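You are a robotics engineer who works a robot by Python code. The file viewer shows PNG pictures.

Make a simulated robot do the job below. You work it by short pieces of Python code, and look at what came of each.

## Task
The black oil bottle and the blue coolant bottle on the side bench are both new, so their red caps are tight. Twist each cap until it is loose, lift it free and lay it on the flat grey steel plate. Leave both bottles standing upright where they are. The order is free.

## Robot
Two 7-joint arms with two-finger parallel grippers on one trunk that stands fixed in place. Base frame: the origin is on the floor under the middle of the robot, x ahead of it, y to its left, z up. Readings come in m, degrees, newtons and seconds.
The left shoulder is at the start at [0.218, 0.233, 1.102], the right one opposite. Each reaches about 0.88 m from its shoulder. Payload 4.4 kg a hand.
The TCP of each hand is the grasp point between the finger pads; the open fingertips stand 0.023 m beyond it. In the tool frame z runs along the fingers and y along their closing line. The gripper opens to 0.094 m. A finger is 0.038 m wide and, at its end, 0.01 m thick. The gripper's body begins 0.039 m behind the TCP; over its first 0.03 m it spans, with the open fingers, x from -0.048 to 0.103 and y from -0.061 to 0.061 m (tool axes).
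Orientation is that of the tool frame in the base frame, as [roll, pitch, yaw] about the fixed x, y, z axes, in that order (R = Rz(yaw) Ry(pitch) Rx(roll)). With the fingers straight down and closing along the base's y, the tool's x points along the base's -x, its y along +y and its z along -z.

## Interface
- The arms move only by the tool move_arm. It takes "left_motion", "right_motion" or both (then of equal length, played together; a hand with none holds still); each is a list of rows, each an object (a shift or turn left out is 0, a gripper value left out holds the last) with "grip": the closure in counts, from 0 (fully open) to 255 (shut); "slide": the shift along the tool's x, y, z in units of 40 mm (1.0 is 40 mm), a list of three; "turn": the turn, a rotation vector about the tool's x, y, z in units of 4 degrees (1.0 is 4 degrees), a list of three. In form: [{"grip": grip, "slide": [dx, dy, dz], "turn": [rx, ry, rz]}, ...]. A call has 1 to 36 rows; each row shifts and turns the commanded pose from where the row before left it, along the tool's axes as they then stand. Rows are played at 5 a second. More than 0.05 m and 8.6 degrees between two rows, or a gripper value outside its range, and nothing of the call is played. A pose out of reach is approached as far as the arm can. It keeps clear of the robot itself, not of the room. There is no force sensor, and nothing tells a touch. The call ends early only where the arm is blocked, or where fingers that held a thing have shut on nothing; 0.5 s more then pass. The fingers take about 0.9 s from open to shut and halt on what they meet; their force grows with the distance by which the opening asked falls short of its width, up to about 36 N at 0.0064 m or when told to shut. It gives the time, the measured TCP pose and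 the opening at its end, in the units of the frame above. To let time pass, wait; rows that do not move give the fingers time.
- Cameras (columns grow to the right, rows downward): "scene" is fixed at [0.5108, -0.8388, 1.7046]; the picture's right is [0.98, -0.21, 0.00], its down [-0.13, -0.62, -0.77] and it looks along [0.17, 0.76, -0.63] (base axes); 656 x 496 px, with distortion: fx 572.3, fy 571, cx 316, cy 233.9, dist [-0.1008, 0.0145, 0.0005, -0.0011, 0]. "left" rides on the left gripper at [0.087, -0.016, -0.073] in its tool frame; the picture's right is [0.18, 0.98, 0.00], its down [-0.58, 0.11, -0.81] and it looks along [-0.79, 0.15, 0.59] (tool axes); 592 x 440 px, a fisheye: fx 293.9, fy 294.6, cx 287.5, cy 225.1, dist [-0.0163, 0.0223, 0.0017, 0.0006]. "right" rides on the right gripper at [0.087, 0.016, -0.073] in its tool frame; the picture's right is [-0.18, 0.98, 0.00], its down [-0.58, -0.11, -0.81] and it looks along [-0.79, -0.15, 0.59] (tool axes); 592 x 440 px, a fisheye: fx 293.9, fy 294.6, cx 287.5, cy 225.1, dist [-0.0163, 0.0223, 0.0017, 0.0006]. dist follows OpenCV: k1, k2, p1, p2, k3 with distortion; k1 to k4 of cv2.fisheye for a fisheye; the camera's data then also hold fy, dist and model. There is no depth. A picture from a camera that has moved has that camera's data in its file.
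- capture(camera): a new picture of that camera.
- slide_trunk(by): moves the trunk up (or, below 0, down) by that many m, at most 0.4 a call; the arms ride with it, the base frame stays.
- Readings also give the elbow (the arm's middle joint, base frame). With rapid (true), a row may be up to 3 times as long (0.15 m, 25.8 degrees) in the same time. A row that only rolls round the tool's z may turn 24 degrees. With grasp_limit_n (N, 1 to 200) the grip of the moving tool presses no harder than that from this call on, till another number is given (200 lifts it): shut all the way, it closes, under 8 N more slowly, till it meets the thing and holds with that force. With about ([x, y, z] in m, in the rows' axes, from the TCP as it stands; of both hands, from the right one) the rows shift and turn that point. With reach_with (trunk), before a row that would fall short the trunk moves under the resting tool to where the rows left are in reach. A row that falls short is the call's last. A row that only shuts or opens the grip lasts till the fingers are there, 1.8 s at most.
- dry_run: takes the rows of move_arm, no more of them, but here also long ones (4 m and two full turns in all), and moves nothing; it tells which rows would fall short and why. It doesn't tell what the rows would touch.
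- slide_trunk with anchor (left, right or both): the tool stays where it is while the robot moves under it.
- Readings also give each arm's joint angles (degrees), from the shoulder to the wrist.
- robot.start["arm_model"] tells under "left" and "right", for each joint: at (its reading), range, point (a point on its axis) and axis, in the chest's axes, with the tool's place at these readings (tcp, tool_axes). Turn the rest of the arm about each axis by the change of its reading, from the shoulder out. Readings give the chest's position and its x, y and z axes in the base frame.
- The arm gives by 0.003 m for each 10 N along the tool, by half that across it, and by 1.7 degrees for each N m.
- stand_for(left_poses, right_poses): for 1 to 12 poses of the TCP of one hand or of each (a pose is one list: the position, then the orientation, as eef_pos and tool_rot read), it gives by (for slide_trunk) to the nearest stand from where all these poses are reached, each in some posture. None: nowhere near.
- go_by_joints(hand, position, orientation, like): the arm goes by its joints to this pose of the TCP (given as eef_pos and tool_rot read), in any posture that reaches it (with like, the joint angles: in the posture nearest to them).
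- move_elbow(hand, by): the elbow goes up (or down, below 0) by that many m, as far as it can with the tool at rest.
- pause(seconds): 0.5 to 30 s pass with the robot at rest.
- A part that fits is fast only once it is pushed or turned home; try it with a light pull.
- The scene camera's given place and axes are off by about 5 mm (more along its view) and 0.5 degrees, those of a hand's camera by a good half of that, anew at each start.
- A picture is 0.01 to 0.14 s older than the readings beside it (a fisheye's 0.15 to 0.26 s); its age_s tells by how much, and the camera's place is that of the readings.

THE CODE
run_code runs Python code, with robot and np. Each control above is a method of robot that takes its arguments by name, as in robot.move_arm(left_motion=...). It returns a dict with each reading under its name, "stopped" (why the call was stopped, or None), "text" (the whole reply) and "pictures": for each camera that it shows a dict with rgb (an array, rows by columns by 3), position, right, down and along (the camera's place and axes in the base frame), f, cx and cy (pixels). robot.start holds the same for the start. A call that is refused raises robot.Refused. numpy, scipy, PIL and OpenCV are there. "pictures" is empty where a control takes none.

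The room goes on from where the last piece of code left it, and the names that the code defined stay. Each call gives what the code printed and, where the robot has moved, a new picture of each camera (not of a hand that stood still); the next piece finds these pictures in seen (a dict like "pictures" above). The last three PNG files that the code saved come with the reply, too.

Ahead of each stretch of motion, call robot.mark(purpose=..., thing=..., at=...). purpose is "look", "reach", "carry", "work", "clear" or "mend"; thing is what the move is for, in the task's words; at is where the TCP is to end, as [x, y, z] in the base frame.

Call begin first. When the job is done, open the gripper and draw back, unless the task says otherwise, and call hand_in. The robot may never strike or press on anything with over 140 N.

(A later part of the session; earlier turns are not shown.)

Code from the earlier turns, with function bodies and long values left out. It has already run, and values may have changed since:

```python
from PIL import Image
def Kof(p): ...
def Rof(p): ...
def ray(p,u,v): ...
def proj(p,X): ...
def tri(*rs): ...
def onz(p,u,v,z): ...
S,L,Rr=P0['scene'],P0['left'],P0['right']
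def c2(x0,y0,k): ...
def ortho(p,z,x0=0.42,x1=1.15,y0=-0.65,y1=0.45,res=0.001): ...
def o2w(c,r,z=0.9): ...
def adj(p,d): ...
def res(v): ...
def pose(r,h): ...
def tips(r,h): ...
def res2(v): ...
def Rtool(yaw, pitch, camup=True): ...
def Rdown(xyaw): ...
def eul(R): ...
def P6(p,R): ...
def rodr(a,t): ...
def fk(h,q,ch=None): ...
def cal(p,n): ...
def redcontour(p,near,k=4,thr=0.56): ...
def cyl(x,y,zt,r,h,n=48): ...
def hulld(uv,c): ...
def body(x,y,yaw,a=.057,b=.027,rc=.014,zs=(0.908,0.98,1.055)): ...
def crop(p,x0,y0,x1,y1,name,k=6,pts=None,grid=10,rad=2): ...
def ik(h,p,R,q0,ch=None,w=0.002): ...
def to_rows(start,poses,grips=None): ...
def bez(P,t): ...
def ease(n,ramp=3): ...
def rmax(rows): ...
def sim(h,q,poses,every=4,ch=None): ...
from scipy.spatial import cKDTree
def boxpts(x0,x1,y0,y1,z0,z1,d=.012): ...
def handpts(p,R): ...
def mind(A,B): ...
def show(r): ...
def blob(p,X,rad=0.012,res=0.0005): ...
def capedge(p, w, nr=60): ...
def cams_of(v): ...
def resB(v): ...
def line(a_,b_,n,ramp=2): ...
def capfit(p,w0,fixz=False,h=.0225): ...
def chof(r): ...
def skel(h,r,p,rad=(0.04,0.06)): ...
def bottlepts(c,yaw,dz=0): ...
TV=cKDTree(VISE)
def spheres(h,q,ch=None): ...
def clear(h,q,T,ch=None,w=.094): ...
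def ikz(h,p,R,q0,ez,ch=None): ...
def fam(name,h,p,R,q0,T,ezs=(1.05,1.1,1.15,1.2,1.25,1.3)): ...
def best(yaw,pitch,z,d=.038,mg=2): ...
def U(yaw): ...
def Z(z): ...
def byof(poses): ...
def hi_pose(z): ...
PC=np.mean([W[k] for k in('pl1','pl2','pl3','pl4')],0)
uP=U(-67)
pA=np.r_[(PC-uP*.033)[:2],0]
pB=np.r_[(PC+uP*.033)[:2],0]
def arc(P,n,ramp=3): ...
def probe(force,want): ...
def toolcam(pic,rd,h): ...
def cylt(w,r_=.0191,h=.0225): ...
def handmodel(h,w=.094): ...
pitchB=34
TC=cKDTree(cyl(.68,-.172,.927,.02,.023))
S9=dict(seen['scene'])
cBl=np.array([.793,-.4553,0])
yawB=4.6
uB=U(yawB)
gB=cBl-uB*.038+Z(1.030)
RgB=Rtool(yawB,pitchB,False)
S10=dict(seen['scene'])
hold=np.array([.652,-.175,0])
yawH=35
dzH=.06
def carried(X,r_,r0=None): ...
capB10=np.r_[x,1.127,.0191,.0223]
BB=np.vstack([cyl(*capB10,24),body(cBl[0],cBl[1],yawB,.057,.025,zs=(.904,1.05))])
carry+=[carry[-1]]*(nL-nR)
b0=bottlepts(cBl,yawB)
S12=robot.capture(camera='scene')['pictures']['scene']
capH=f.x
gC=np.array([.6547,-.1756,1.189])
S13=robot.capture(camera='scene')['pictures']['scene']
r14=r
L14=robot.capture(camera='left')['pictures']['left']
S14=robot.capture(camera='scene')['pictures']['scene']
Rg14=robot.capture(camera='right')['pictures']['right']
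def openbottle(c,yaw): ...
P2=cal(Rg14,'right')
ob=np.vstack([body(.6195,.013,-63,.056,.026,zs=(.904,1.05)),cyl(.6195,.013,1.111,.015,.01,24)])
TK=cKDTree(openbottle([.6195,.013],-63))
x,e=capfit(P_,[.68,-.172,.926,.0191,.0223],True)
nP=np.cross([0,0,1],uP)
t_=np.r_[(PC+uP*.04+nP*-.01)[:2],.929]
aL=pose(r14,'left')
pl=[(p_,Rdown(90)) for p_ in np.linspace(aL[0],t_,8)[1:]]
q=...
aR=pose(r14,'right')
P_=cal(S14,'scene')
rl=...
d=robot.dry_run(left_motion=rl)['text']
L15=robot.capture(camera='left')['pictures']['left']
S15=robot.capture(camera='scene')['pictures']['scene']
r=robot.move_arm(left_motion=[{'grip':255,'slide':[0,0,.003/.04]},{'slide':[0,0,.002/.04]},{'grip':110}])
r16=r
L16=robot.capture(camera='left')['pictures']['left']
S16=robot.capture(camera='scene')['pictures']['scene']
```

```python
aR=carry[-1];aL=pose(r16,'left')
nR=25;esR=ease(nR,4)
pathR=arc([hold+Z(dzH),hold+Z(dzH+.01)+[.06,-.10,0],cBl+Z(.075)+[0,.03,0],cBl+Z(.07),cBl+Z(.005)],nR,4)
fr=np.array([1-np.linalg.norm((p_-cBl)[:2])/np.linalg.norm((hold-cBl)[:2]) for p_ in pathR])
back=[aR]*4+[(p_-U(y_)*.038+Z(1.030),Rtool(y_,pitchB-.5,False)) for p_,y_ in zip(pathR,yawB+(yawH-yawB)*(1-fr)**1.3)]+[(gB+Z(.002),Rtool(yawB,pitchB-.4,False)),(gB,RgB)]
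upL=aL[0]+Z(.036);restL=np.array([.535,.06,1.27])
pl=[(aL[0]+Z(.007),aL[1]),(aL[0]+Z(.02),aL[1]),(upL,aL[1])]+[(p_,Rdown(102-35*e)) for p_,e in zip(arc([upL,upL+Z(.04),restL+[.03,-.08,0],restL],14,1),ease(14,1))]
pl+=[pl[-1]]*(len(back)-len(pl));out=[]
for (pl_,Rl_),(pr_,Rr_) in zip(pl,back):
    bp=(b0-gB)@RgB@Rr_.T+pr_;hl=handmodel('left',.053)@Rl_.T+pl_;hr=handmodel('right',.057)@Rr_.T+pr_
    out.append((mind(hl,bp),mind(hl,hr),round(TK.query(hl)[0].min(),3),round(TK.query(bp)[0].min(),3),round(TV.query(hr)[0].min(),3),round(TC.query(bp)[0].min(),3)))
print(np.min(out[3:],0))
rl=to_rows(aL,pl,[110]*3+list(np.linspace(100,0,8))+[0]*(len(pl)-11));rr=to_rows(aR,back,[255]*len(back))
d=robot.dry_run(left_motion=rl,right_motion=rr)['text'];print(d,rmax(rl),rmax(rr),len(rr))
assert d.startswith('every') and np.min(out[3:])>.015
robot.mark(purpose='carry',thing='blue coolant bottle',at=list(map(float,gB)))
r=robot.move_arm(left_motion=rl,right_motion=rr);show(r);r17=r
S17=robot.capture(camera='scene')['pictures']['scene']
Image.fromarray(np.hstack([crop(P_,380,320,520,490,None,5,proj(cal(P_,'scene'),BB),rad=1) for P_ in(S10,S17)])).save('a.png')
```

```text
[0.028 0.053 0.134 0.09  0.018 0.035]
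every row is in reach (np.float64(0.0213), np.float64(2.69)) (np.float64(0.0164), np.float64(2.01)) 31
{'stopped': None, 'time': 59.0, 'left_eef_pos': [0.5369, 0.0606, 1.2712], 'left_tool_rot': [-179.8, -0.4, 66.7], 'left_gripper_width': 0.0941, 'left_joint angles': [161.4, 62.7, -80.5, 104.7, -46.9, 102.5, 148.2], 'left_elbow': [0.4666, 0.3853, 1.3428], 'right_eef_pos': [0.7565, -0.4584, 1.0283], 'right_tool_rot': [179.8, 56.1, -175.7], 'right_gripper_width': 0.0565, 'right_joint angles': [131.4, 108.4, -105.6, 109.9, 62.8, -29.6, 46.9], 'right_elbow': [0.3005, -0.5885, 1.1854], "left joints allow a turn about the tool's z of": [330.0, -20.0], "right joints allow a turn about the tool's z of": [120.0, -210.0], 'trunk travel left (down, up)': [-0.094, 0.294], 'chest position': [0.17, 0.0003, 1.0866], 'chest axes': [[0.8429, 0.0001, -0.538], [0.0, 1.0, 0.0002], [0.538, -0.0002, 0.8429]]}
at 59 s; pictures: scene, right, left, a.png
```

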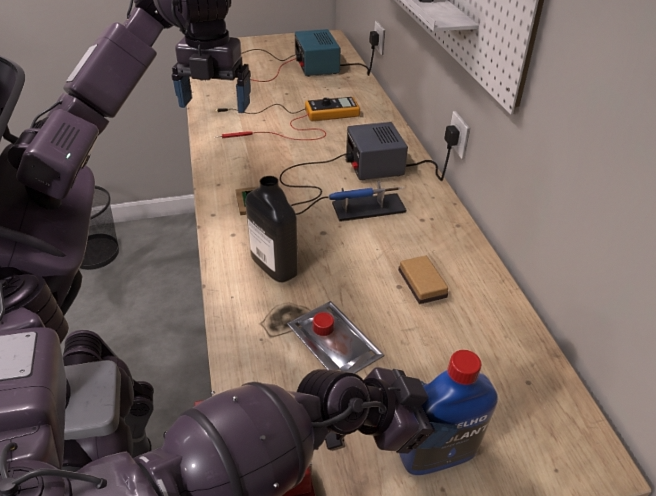

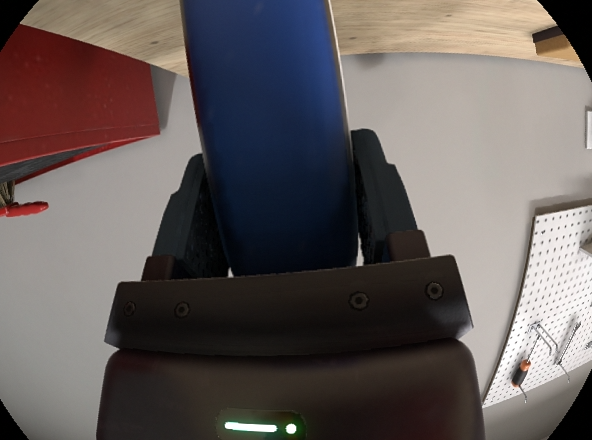

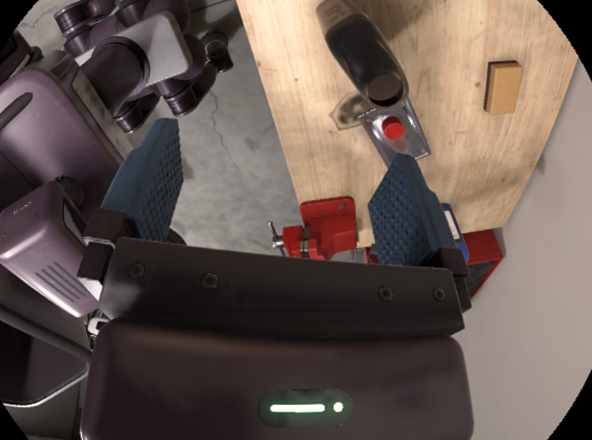

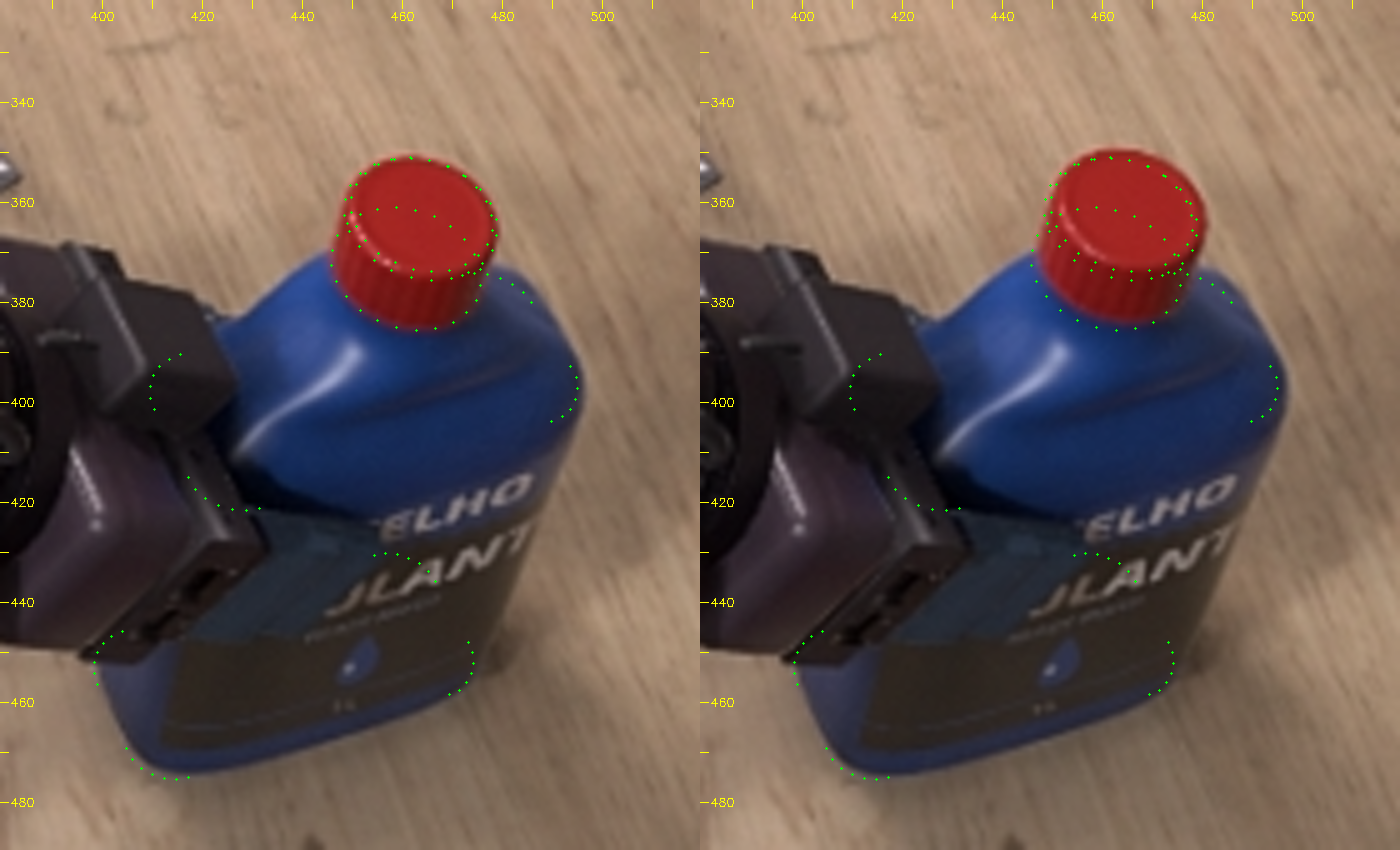

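```python
CH=chof(r17);TB=cKDTree(np.vstack([bottlepts(cBl,yawB),cyl(.7935,-.456,1.132,.02,.023)]))
aR=(gB,RgB);cC=np.array([.7935,-.4558,0]);hovB=cC+Z(1.165)
nn=14
ps=[(p_,Rtool(yawB,pitchB+(90-pitchB)*e**1.3,False)) for p_,e in zip(arc([gB,gB-uB*.04+Z(.055),hovB-uB*.06+Z(.025),hovB],nn,2),ease(nn,2))]
q=np.array(r17['right_joint angles']);cl=[]
for p_,R_ in ps:
    q,e=ik('right',p_,R_,q);cl.append(clear('right',q,TB,w=.085)+clear('right',q,TV))
print(np.min(cl,0),q.round(0),fk('right',q)[2][3])
rr=to_rows(aR,ps,[25]*10+[45,65,85,100])
d=robot.dry_run(right_motion=rr)['text'];print(d,rmax(rr));assert d.startswith('every') and np.min(cl)>.01
robot.mark(purpose='clear',thing='blue coolant bottle',at=list(map(float,gB)))
r=robot.move_arm(right_motion=[{'grip':25}]);print(r['right_gripper_width']);assert r['right_gripper_width']>.08
robot.mark(purpose='reach',thing='red cap of the blue coolant bottle',at=list(map(float,cC+Z(1.133))))
r=robot.move_arm(right_motion=rr);show(r);r18=r;cmdR=ps[-1]
Rg18=robot.capture(camera='right')['pictures']['right'];S18=robot.capture(camera='scene')['pictures']['scene']
w0=np.r_[cC[:2],1.131,.0191,.0223]
print(capfit(cal(Rg18,'right'),w0),capfit(cal(Rg18,'right'),w0,True),capfit(cal(S18,'scene'),w0,True))
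```

```text
[0.088 0.014 0.054 0.02 ] [ 144.   79.  -99.   59.  109. -102.    5.] [ 0.4581 -0.4846  1.2426]
every row is in reach (np.float64(0.0151), np.float64(5.83))
0.0844
{'stopped': None, 'time': 63.1, 'left_eef_pos': [0.5364, 0.061, 1.2716], 'left_tool_rot': [-179.7, -0.3, 66.6], 'left_gripper_width': 0.0941, 'left_joint angles': [161.6, 62.8, -80.4, 104.6, -46.8, 102.6, 148.3], 'left_elbow': [0.4648, 0.3894, 1.3367], 'right_eef_pos': [0.7947, -0.4559, 1.1641], 'right_tool_rot': [-180.0, -0.7, -175.3], 'right_gripper_width': 0.0575, 'right_joint angles': [143.6, 78.3, -98.7, 58.6, 108.4, -103.1, 5.1], 'right_elbow': [0.4609, -0.4834, 1.2422], "right joints allow a turn about the tool's z of": [170.0, -170.0], 'trunk travel left (down, up)': [-0.095, 0.293], 'chest position': [0.1695, 0.0, 1.0858], 'chest axes': [[0.8417, -0.0001, -0.54], [0.0, 1.0, -0.0001], [0.54, 0.0, 0.8417]]}
(array([ 0.7944, -0.4516,  1.131 ]), 0.3) (array([ 0.7944, -0.4516]), 0.3) (array([ 0.7934, -0.4564]), 0.34)
at 63 s; pictures: scene, right
```

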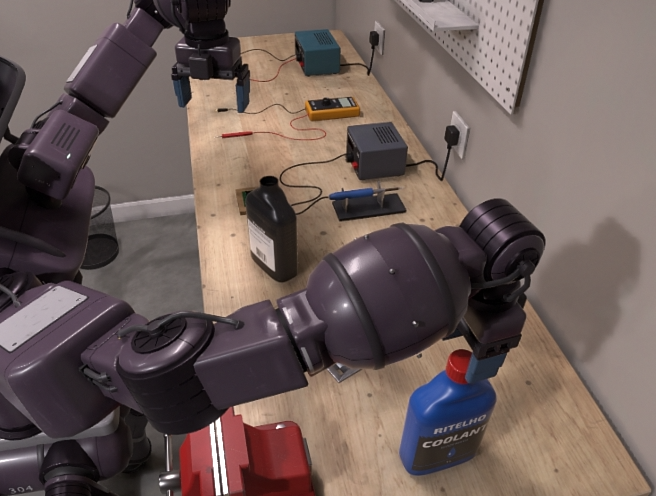

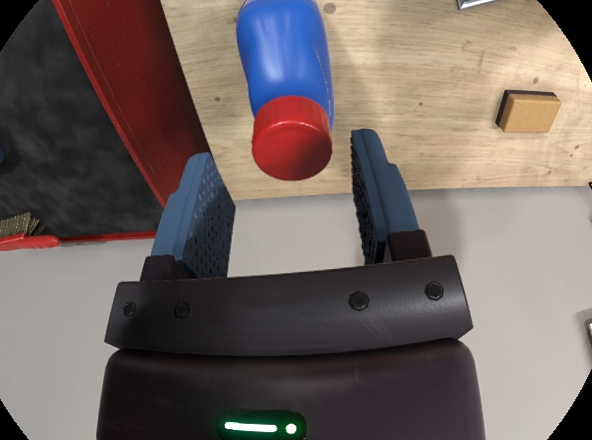

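```python
g2=(cmdR[0]+np.array([0,.0027,-.031]),cmdR[1])
rr=to_rows(cmdR,line(cmdR,g2,4),[100,100,110,120])+[{'grip':255}]
robot.mark(purpose='reach',thing='red cap of the blue coolant bottle',at=list(map(float,g2[0])))
r=robot.move_arm(right_motion=rr,grasp_limit_n=16);print(r['right_eef_pos'],r['right_gripper_width'],r['stopped']);r19=r
assert .034<r['right_gripper_width']<.043
Rg19=robot.capture(camera='right')['pictures']['right'];S19=robot.capture(camera='scene')['pictures']['scene']
ps=[(g2[0]+Z(z),Rdown(180+yawB+a_)) for z,a_ in((.001,7),(.003,15),(.008,22),(.013,26))]
robot.mark(purpose='carry',thing='red cap of the blue coolant bottle',at=list(map(float,pB+Z(.93))))
r=robot.move_arm(right_motion=to_rows(g2,ps,[255]*4));show(r);r20=r;cmdR=ps[-1]
Rg20=robot.capture(camera='right')['pictures']['right'];S20=robot.capture(camera='scene')['pictures']['scene']
Image.fromarray(np.hstack([crop(P_,390,320,510,490,None,4) for P_ in(S,S19,S20)])).save('a.png')
for P_,r_ in((Rg19,r19),(Rg20,r20)):
    pp,RR=pose(r_,'right');x,e=capfit(cal(P_,'right'),list(pp+RR@np.array([0,.0016,.002]))+[.0191,.0225]);print(x,e,RR.T@(x-pp))
```

```text
[0.7927, -0.4536, 1.1325] 0.0388 None
{'stopped': None, 'time': 66.4, 'left_eef_pos': [0.5364, 0.0605, 1.2714], 'left_tool_rot': [-179.7, -0.3, 66.6], 'left_gripper_width': 0.0941, 'left_joint angles': [161.6, 62.7, -80.4, 104.6, -46.9, 102.6, 148.3], 'left_elbow': [0.4648, 0.3894, 1.3367], 'right_eef_pos': [0.7949, -0.4537, 1.1469], 'right_tool_rot': [-179.8, -0.6, -149.5], 'right_gripper_width': 0.0386, 'right_joint angles': [141.3, 79.3, -97.0, 61.3, 107.5, -101.6, -19.3], 'right_elbow': [0.4579, -0.4905, 1.2353], "right joints allow a turn about the tool's z of": [190.0, -150.0], 'trunk travel left (down, up)': [-0.095, 0.293], 'chest position':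 [0.1694, -0.0002, 1.0857], 'chest axes': [[0.8416, 0.0, -0.5401], [0.0, 1.0, 0.0001], [0.5401, -0.0001, 0.8416]]}
[ 0.7943 -0.4533  1.1301] 0.44 [-0.0017  0.0002  0.0024]
[ 0.7955 -0.4527  1.1433] 0.4 [-0.001   0.0006  0.0036]
at 66 s; pictures: scene, right, a.png
```

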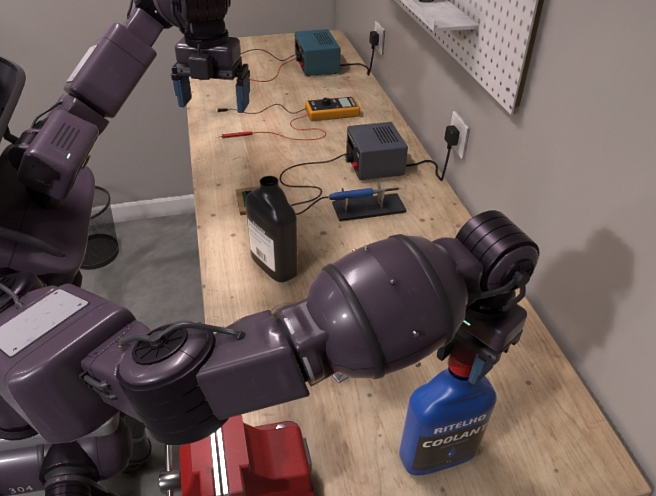

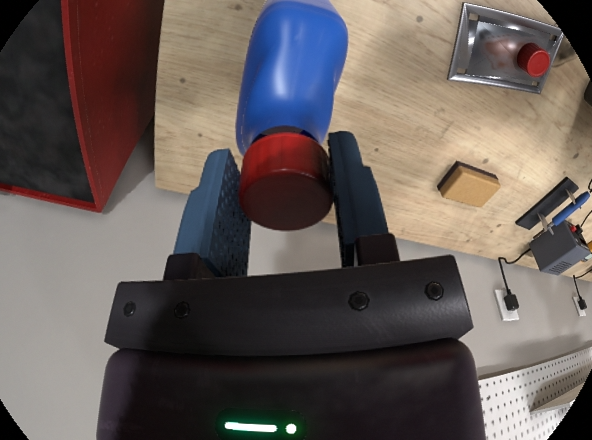

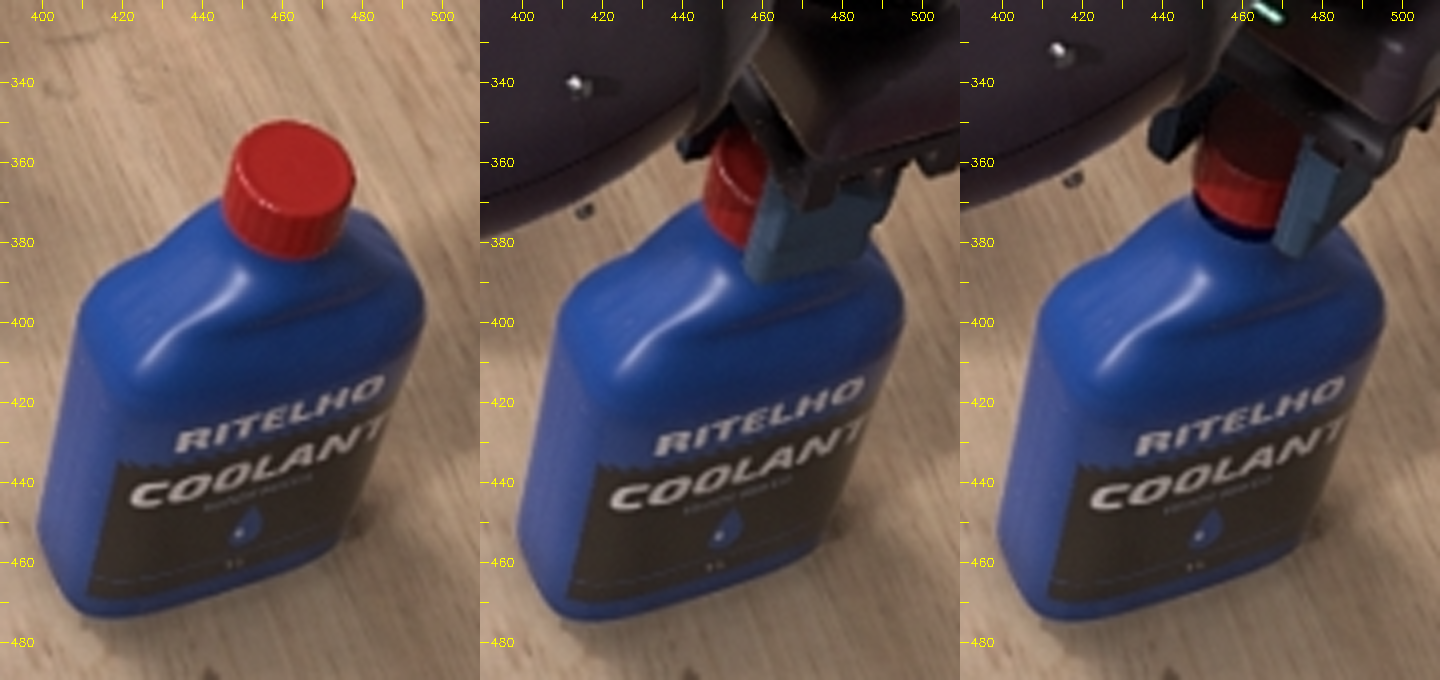

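```python
CH=chof(r20);TB=cKDTree(openbottle(cBl,yawB));nn=17
ps=[(p_,Rdown(180+yawB+26+14*e)) for p_,e in zip(arc([cmdR[0],cmdR[0]+Z(.05)+[-.005,.02,0],pB+Z(1.19),pB+Z(1.08),pB+Z(.955)],nn,2),ease(nn,2))]
q=np.array(r20['right_joint angles']);cl=[]
for p_,R_ in ps+[(pB+Z(.93),ps[-1][1])]:
    q,e=ik('right',p_,R_,q);cl.append(clear('right',q,TB,w=.04)+clear('right',q,TV)+clear('right',q,TK)+(clear('right',q,TC,w=.054)[1],))
print(np.min(cl[1:],0),q.round(0),fk('right',q)[2][3])
rr=to_rows(cmdR,ps,[255]*nn)
d=robot.dry_run(right_motion=rr)['text'];print(d,rmax(rr));m=np.min(cl[1:],0)
assert d.startswith('every') and m[0]>.04 and m[2]>.045 and m[1]>.01 and m[6]>.005
r=robot.move_arm(right_motion=rr);show(r);r21=r;cmdR=ps[-1]
P_=robot.capture(camera='right')['pictures']['right']
pp,RR=pose(r,'right');x,e=capfit(cal(P_,'right'),list(pp+RR@np.array([-.001,.001,.005]))+[.0191,.0225]);print(x,e,RR.T@(x-pp),cmdR[0])
```

```text
[0.098 0.029 0.058 0.08  0.157 0.129 0.004] [ 129.   76. -100.  105.  102.  -73.    9.] [ 0.4847 -0.4844  1.1843]
every row is in reach (np.float64(0.0263), np.float64(0.93))
Traceback (most recent call last):
  File "code51", line 10, in <module>
    assert d.startswith('every') and m[0]>.04 and m[2]>.045 and m[1]>.01 and m[6]>.005
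           ^^^^^^^^^^^^^^^^^^^^^^^^^^^^^^^^^^^^^^^^^^^^^^^^^^^^^^^^^^^^^^^^^^^^^^^^^^^
AssertionError
at 66 s; pictures: scene
```

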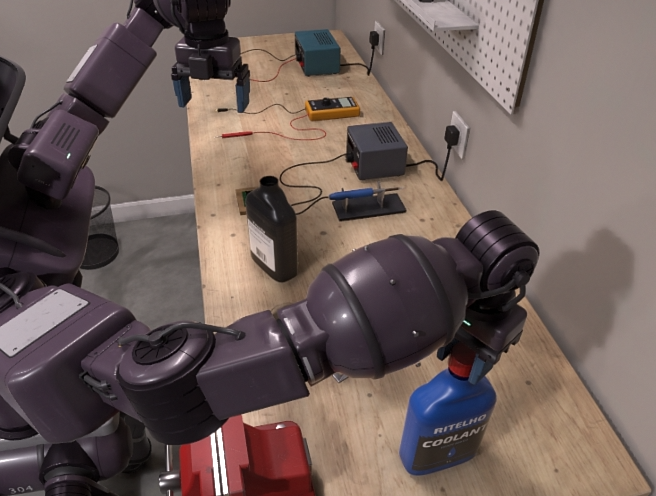

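```python
ps=[(p_,Rdown(180+yawB+26+70*e)) for p_,e in zip(arc([cmdR[0],cmdR[0]+Z(.05)+[-.005,.02,0],pB+Z(1.19),pB+Z(1.08),pB+Z(.955)],nn,2),ease(nn,2))]
q=np.array(r20['right_joint angles']);cl=[]
for p_,R_ in ps+[(pB+Z(.93),ps[-1][1])]:
    q,e=ik('right',p_,R_,q);cl.append(clear('right',q,TB,w=.04)+clear('right',q,TV)+clear('right',q,TK)+(clear('right',q,TC,w=.054)[1],))
m=np.min(cl[1:],0);print(m,q.round(0),fk('right',q)[2][3])
rr=to_rows(cmdR,ps,[255]*nn)
d=robot.dry_run(right_motion=rr)['text'];print(d,rmax(rr))
assert d.startswith('every') and m[0]>.04 and m[2]>.045 and m[1]>.01 and m[6]>.01
r=robot.move_arm(right_motion=rr);show(r);r21=r;cmdR=ps[-1]
P_=robot.capture(camera='right')['pictures']['right']
pp,RR=pose(r,'right');x,e=capfit(cal(P_,'right'),list(pp+RR@np.array([-.001,.001,.005]))+[.0191,.0225]);print(x,e,RR.T@(x-pp),cmdR[0])
```

```text
[0.096 0.029 0.052 0.102 0.157 0.144 0.029] [126.  76. -96. 105. 100. -75. -47.] [ 0.4847 -0.4878  1.1744]
every row is in reach (np.float64(0.0263), np.float64(4.67))
{'stopped': None, 'time': 70.3, 'left_eef_pos': [0.5365, 0.0608, 1.2714], 'left_tool_rot': [-179.7, -0.3, 66.6], 'left_gripper_width': 0.0941, 'left_joint angles': [161.4, 62.7, -80.5, 104.7, -46.9, 102.5, 148.2], 'left_elbow': [0.468, 0.3868, 1.339], 'right_eef_pos': [0.7071, -0.2341, 0.955], 'right_tool_rot': [179.9, -0.1, -79.7], 'right_gripper_width': 0.0386, 'right_joint angles': [128.3, 76.6, -95.7, 105.3, 102.1, -77.8, -46.7], 'right_elbow': [0.4802, -0.4877, 1.1853], "right joints allow a turn about the tool's z of": [220.0, -120.0], 'trunk travel left (down, up)': [-0.095, 0.293], 'chest position': [0.1691, 0.0015, 1.088], 'chest axes': [[0.8432, 0.0, -0.5376], [0.0, 1.0, -0.0001], [0.5376, 0.0001, 0.8432]]}
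[ 0.7059 -0.2321  0.9527] 0.59 [-0.0022  0.0009  0.0023] [ 0.707  -0.2344  0.955 ]
at 70 s; pictures: scene, right
```

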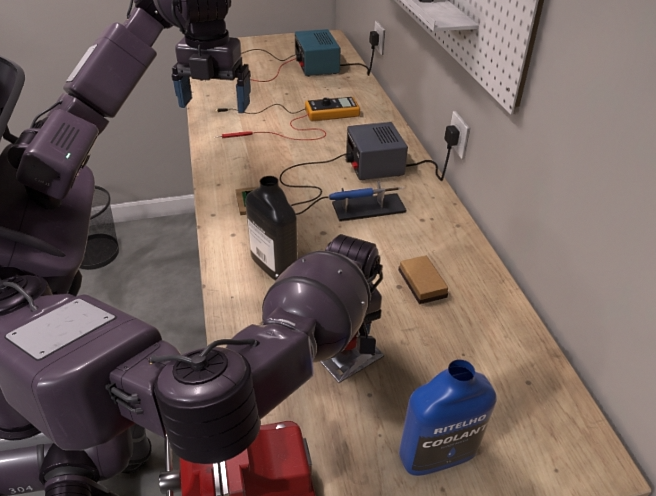

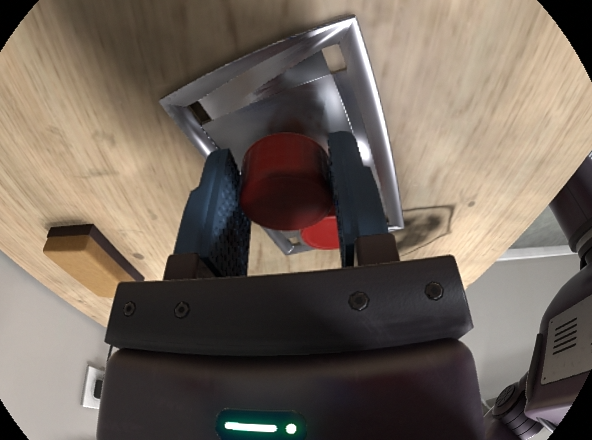

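```python
ps=[(cmdR[0]-Z(dz),cmdR[1]) for dz in(.008,.017,.023,.0258)]
r=robot.move_arm(right_motion=to_rows(cmdR,ps,[255]*4));print(r['right_eef_pos'],r['stopped']);cmdR=ps[-1]
assert r['stopped'] is None and r['right_eef_pos'][2]<.934
restR=np.array([.60,-.29,1.17])
robot.mark(purpose='clear',thing='red cap of the blue coolant bottle',at=list(map(float,restR)))
ps=[(p_,cmdR[1]) for p_ in arc([cmdR[0],cmdR[0]+Z(.14),restR+[.04,.02,-.03],restR],12,2)]
rr=[{'grip':100}]+to_rows(cmdR,ps,[100,100,100,80,55,30]+[0]*6)
q=np.array(r['right_joint angles']);cl=[]
for p_,R_ in ps:
    q,e=ik('right',p_,R_,q);cl.append(clear('right',q,TB)+clear('right',q,TV)+clear('right',q,TK))
d=robot.dry_run(right_motion=rr)['text'];print(d,np.min(cl,0));assert d.startswith('every') and np.min(cl)>.03
r=robot.move_arm(right_motion=rr);show(r);r22=r
SE=robot.capture(camera='scene')['pictures']['scene'];RE=robot.capture(camera='right')['pictures']['right'];LE=robot.capture(camera='left')['pictures']['left']
Image.fromarray(np.hstack([S['rgb'],SE['rgb']])).save('a.png')
Image.fromarray(np.hstack([ortho(cal(P_,h_),.903,.58,.82,-.33,-.08,.0005) for P_,h_ in((L,'left'),(RE,'right'))])).save('b.png')
for c_ in(pA,pB):
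    x,e=capfit(cal(RE,'right'),np.r_[c_[:2],.926,.0191,.0223],True);print(x,e,'along',(np.r_[x,0]-PC)[:2]@uP[:2],'across',(np.r_[x,0]-PC)[:2]@nP[:2])
```

```text
[0.7077, -0.2336, 0.9296] None
every row is in reach [0.099 0.084 0.053 0.102 0.159 0.151]
{'stopped': None, 'time': 75.0, 'left_eef_pos': [0.5366, 0.0607, 1.2712], 'left_tool_rot': [-179.7, -0.3, 66.6], 'left_gripper_width': 0.0941, 'left_joint angles': [161.3, 62.7, -80.5, 104.7, -46.9, 102.4, 148.2], 'left_elbow': [0.468, 0.3868, 1.339], 'right_eef_pos': [0.6006, -0.29, 1.1688], 'right_tool_rot': [179.9, 0.1, -79.7], 'right_gripper_width': 0.0939, 'right_joint angles': [146.1, 93.0, -84.0, 112.9, 118.1, -103.4, -46.6], 'right_elbow': [0.381, -0.5409, 1.2382], "right joints allow a turn about the tool's z of": [220.0, -120.0], 'trunk travel left (down, up)': [-0.095, 0.293], 'chest position': [0.1691, 0.0014, 1.088], 'chest axes': [[0.8433, 0.0, -0.5375], [0.0, 1.0, 0.0], [0.5375, 0.0, 0.8433]]}
[ 0.6783 -0.1705] 0.12 along -0.037013109853389986 across -0.001479707642771273
[ 0.7062 -0.2305] 0.18 along 0.02908570376712027 across 0.0007701247247826977
at 75 s; pictures: scene, right, a.png, b.png
```

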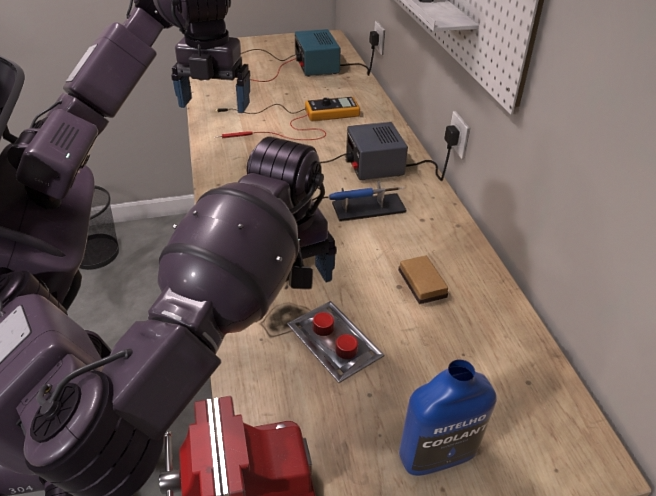

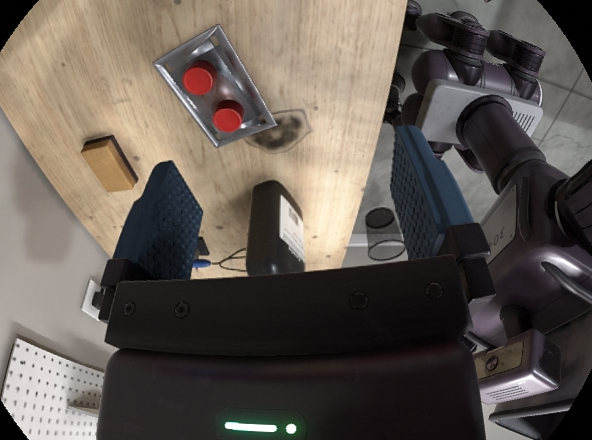

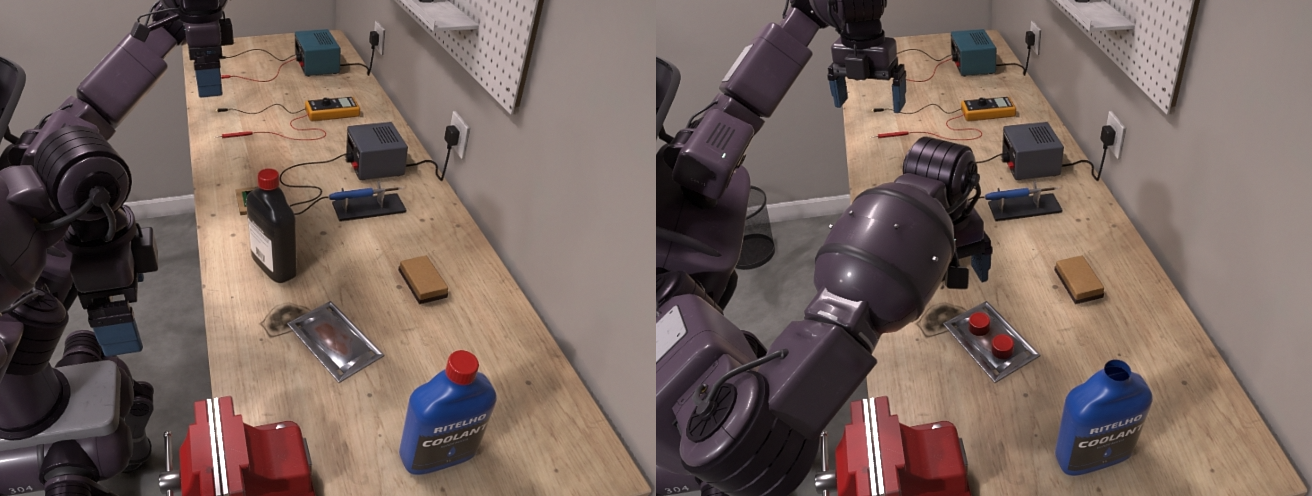

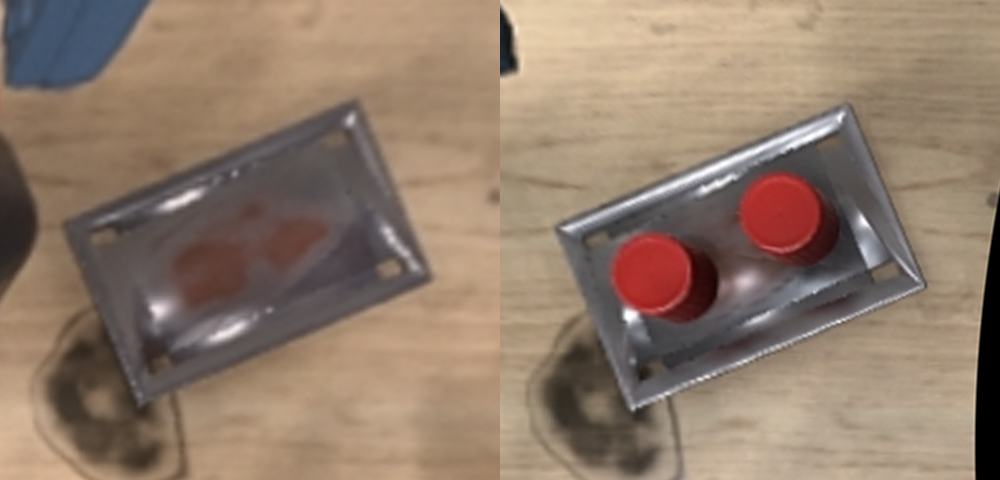

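Request:
hand_in()

```text
Handed in.
```

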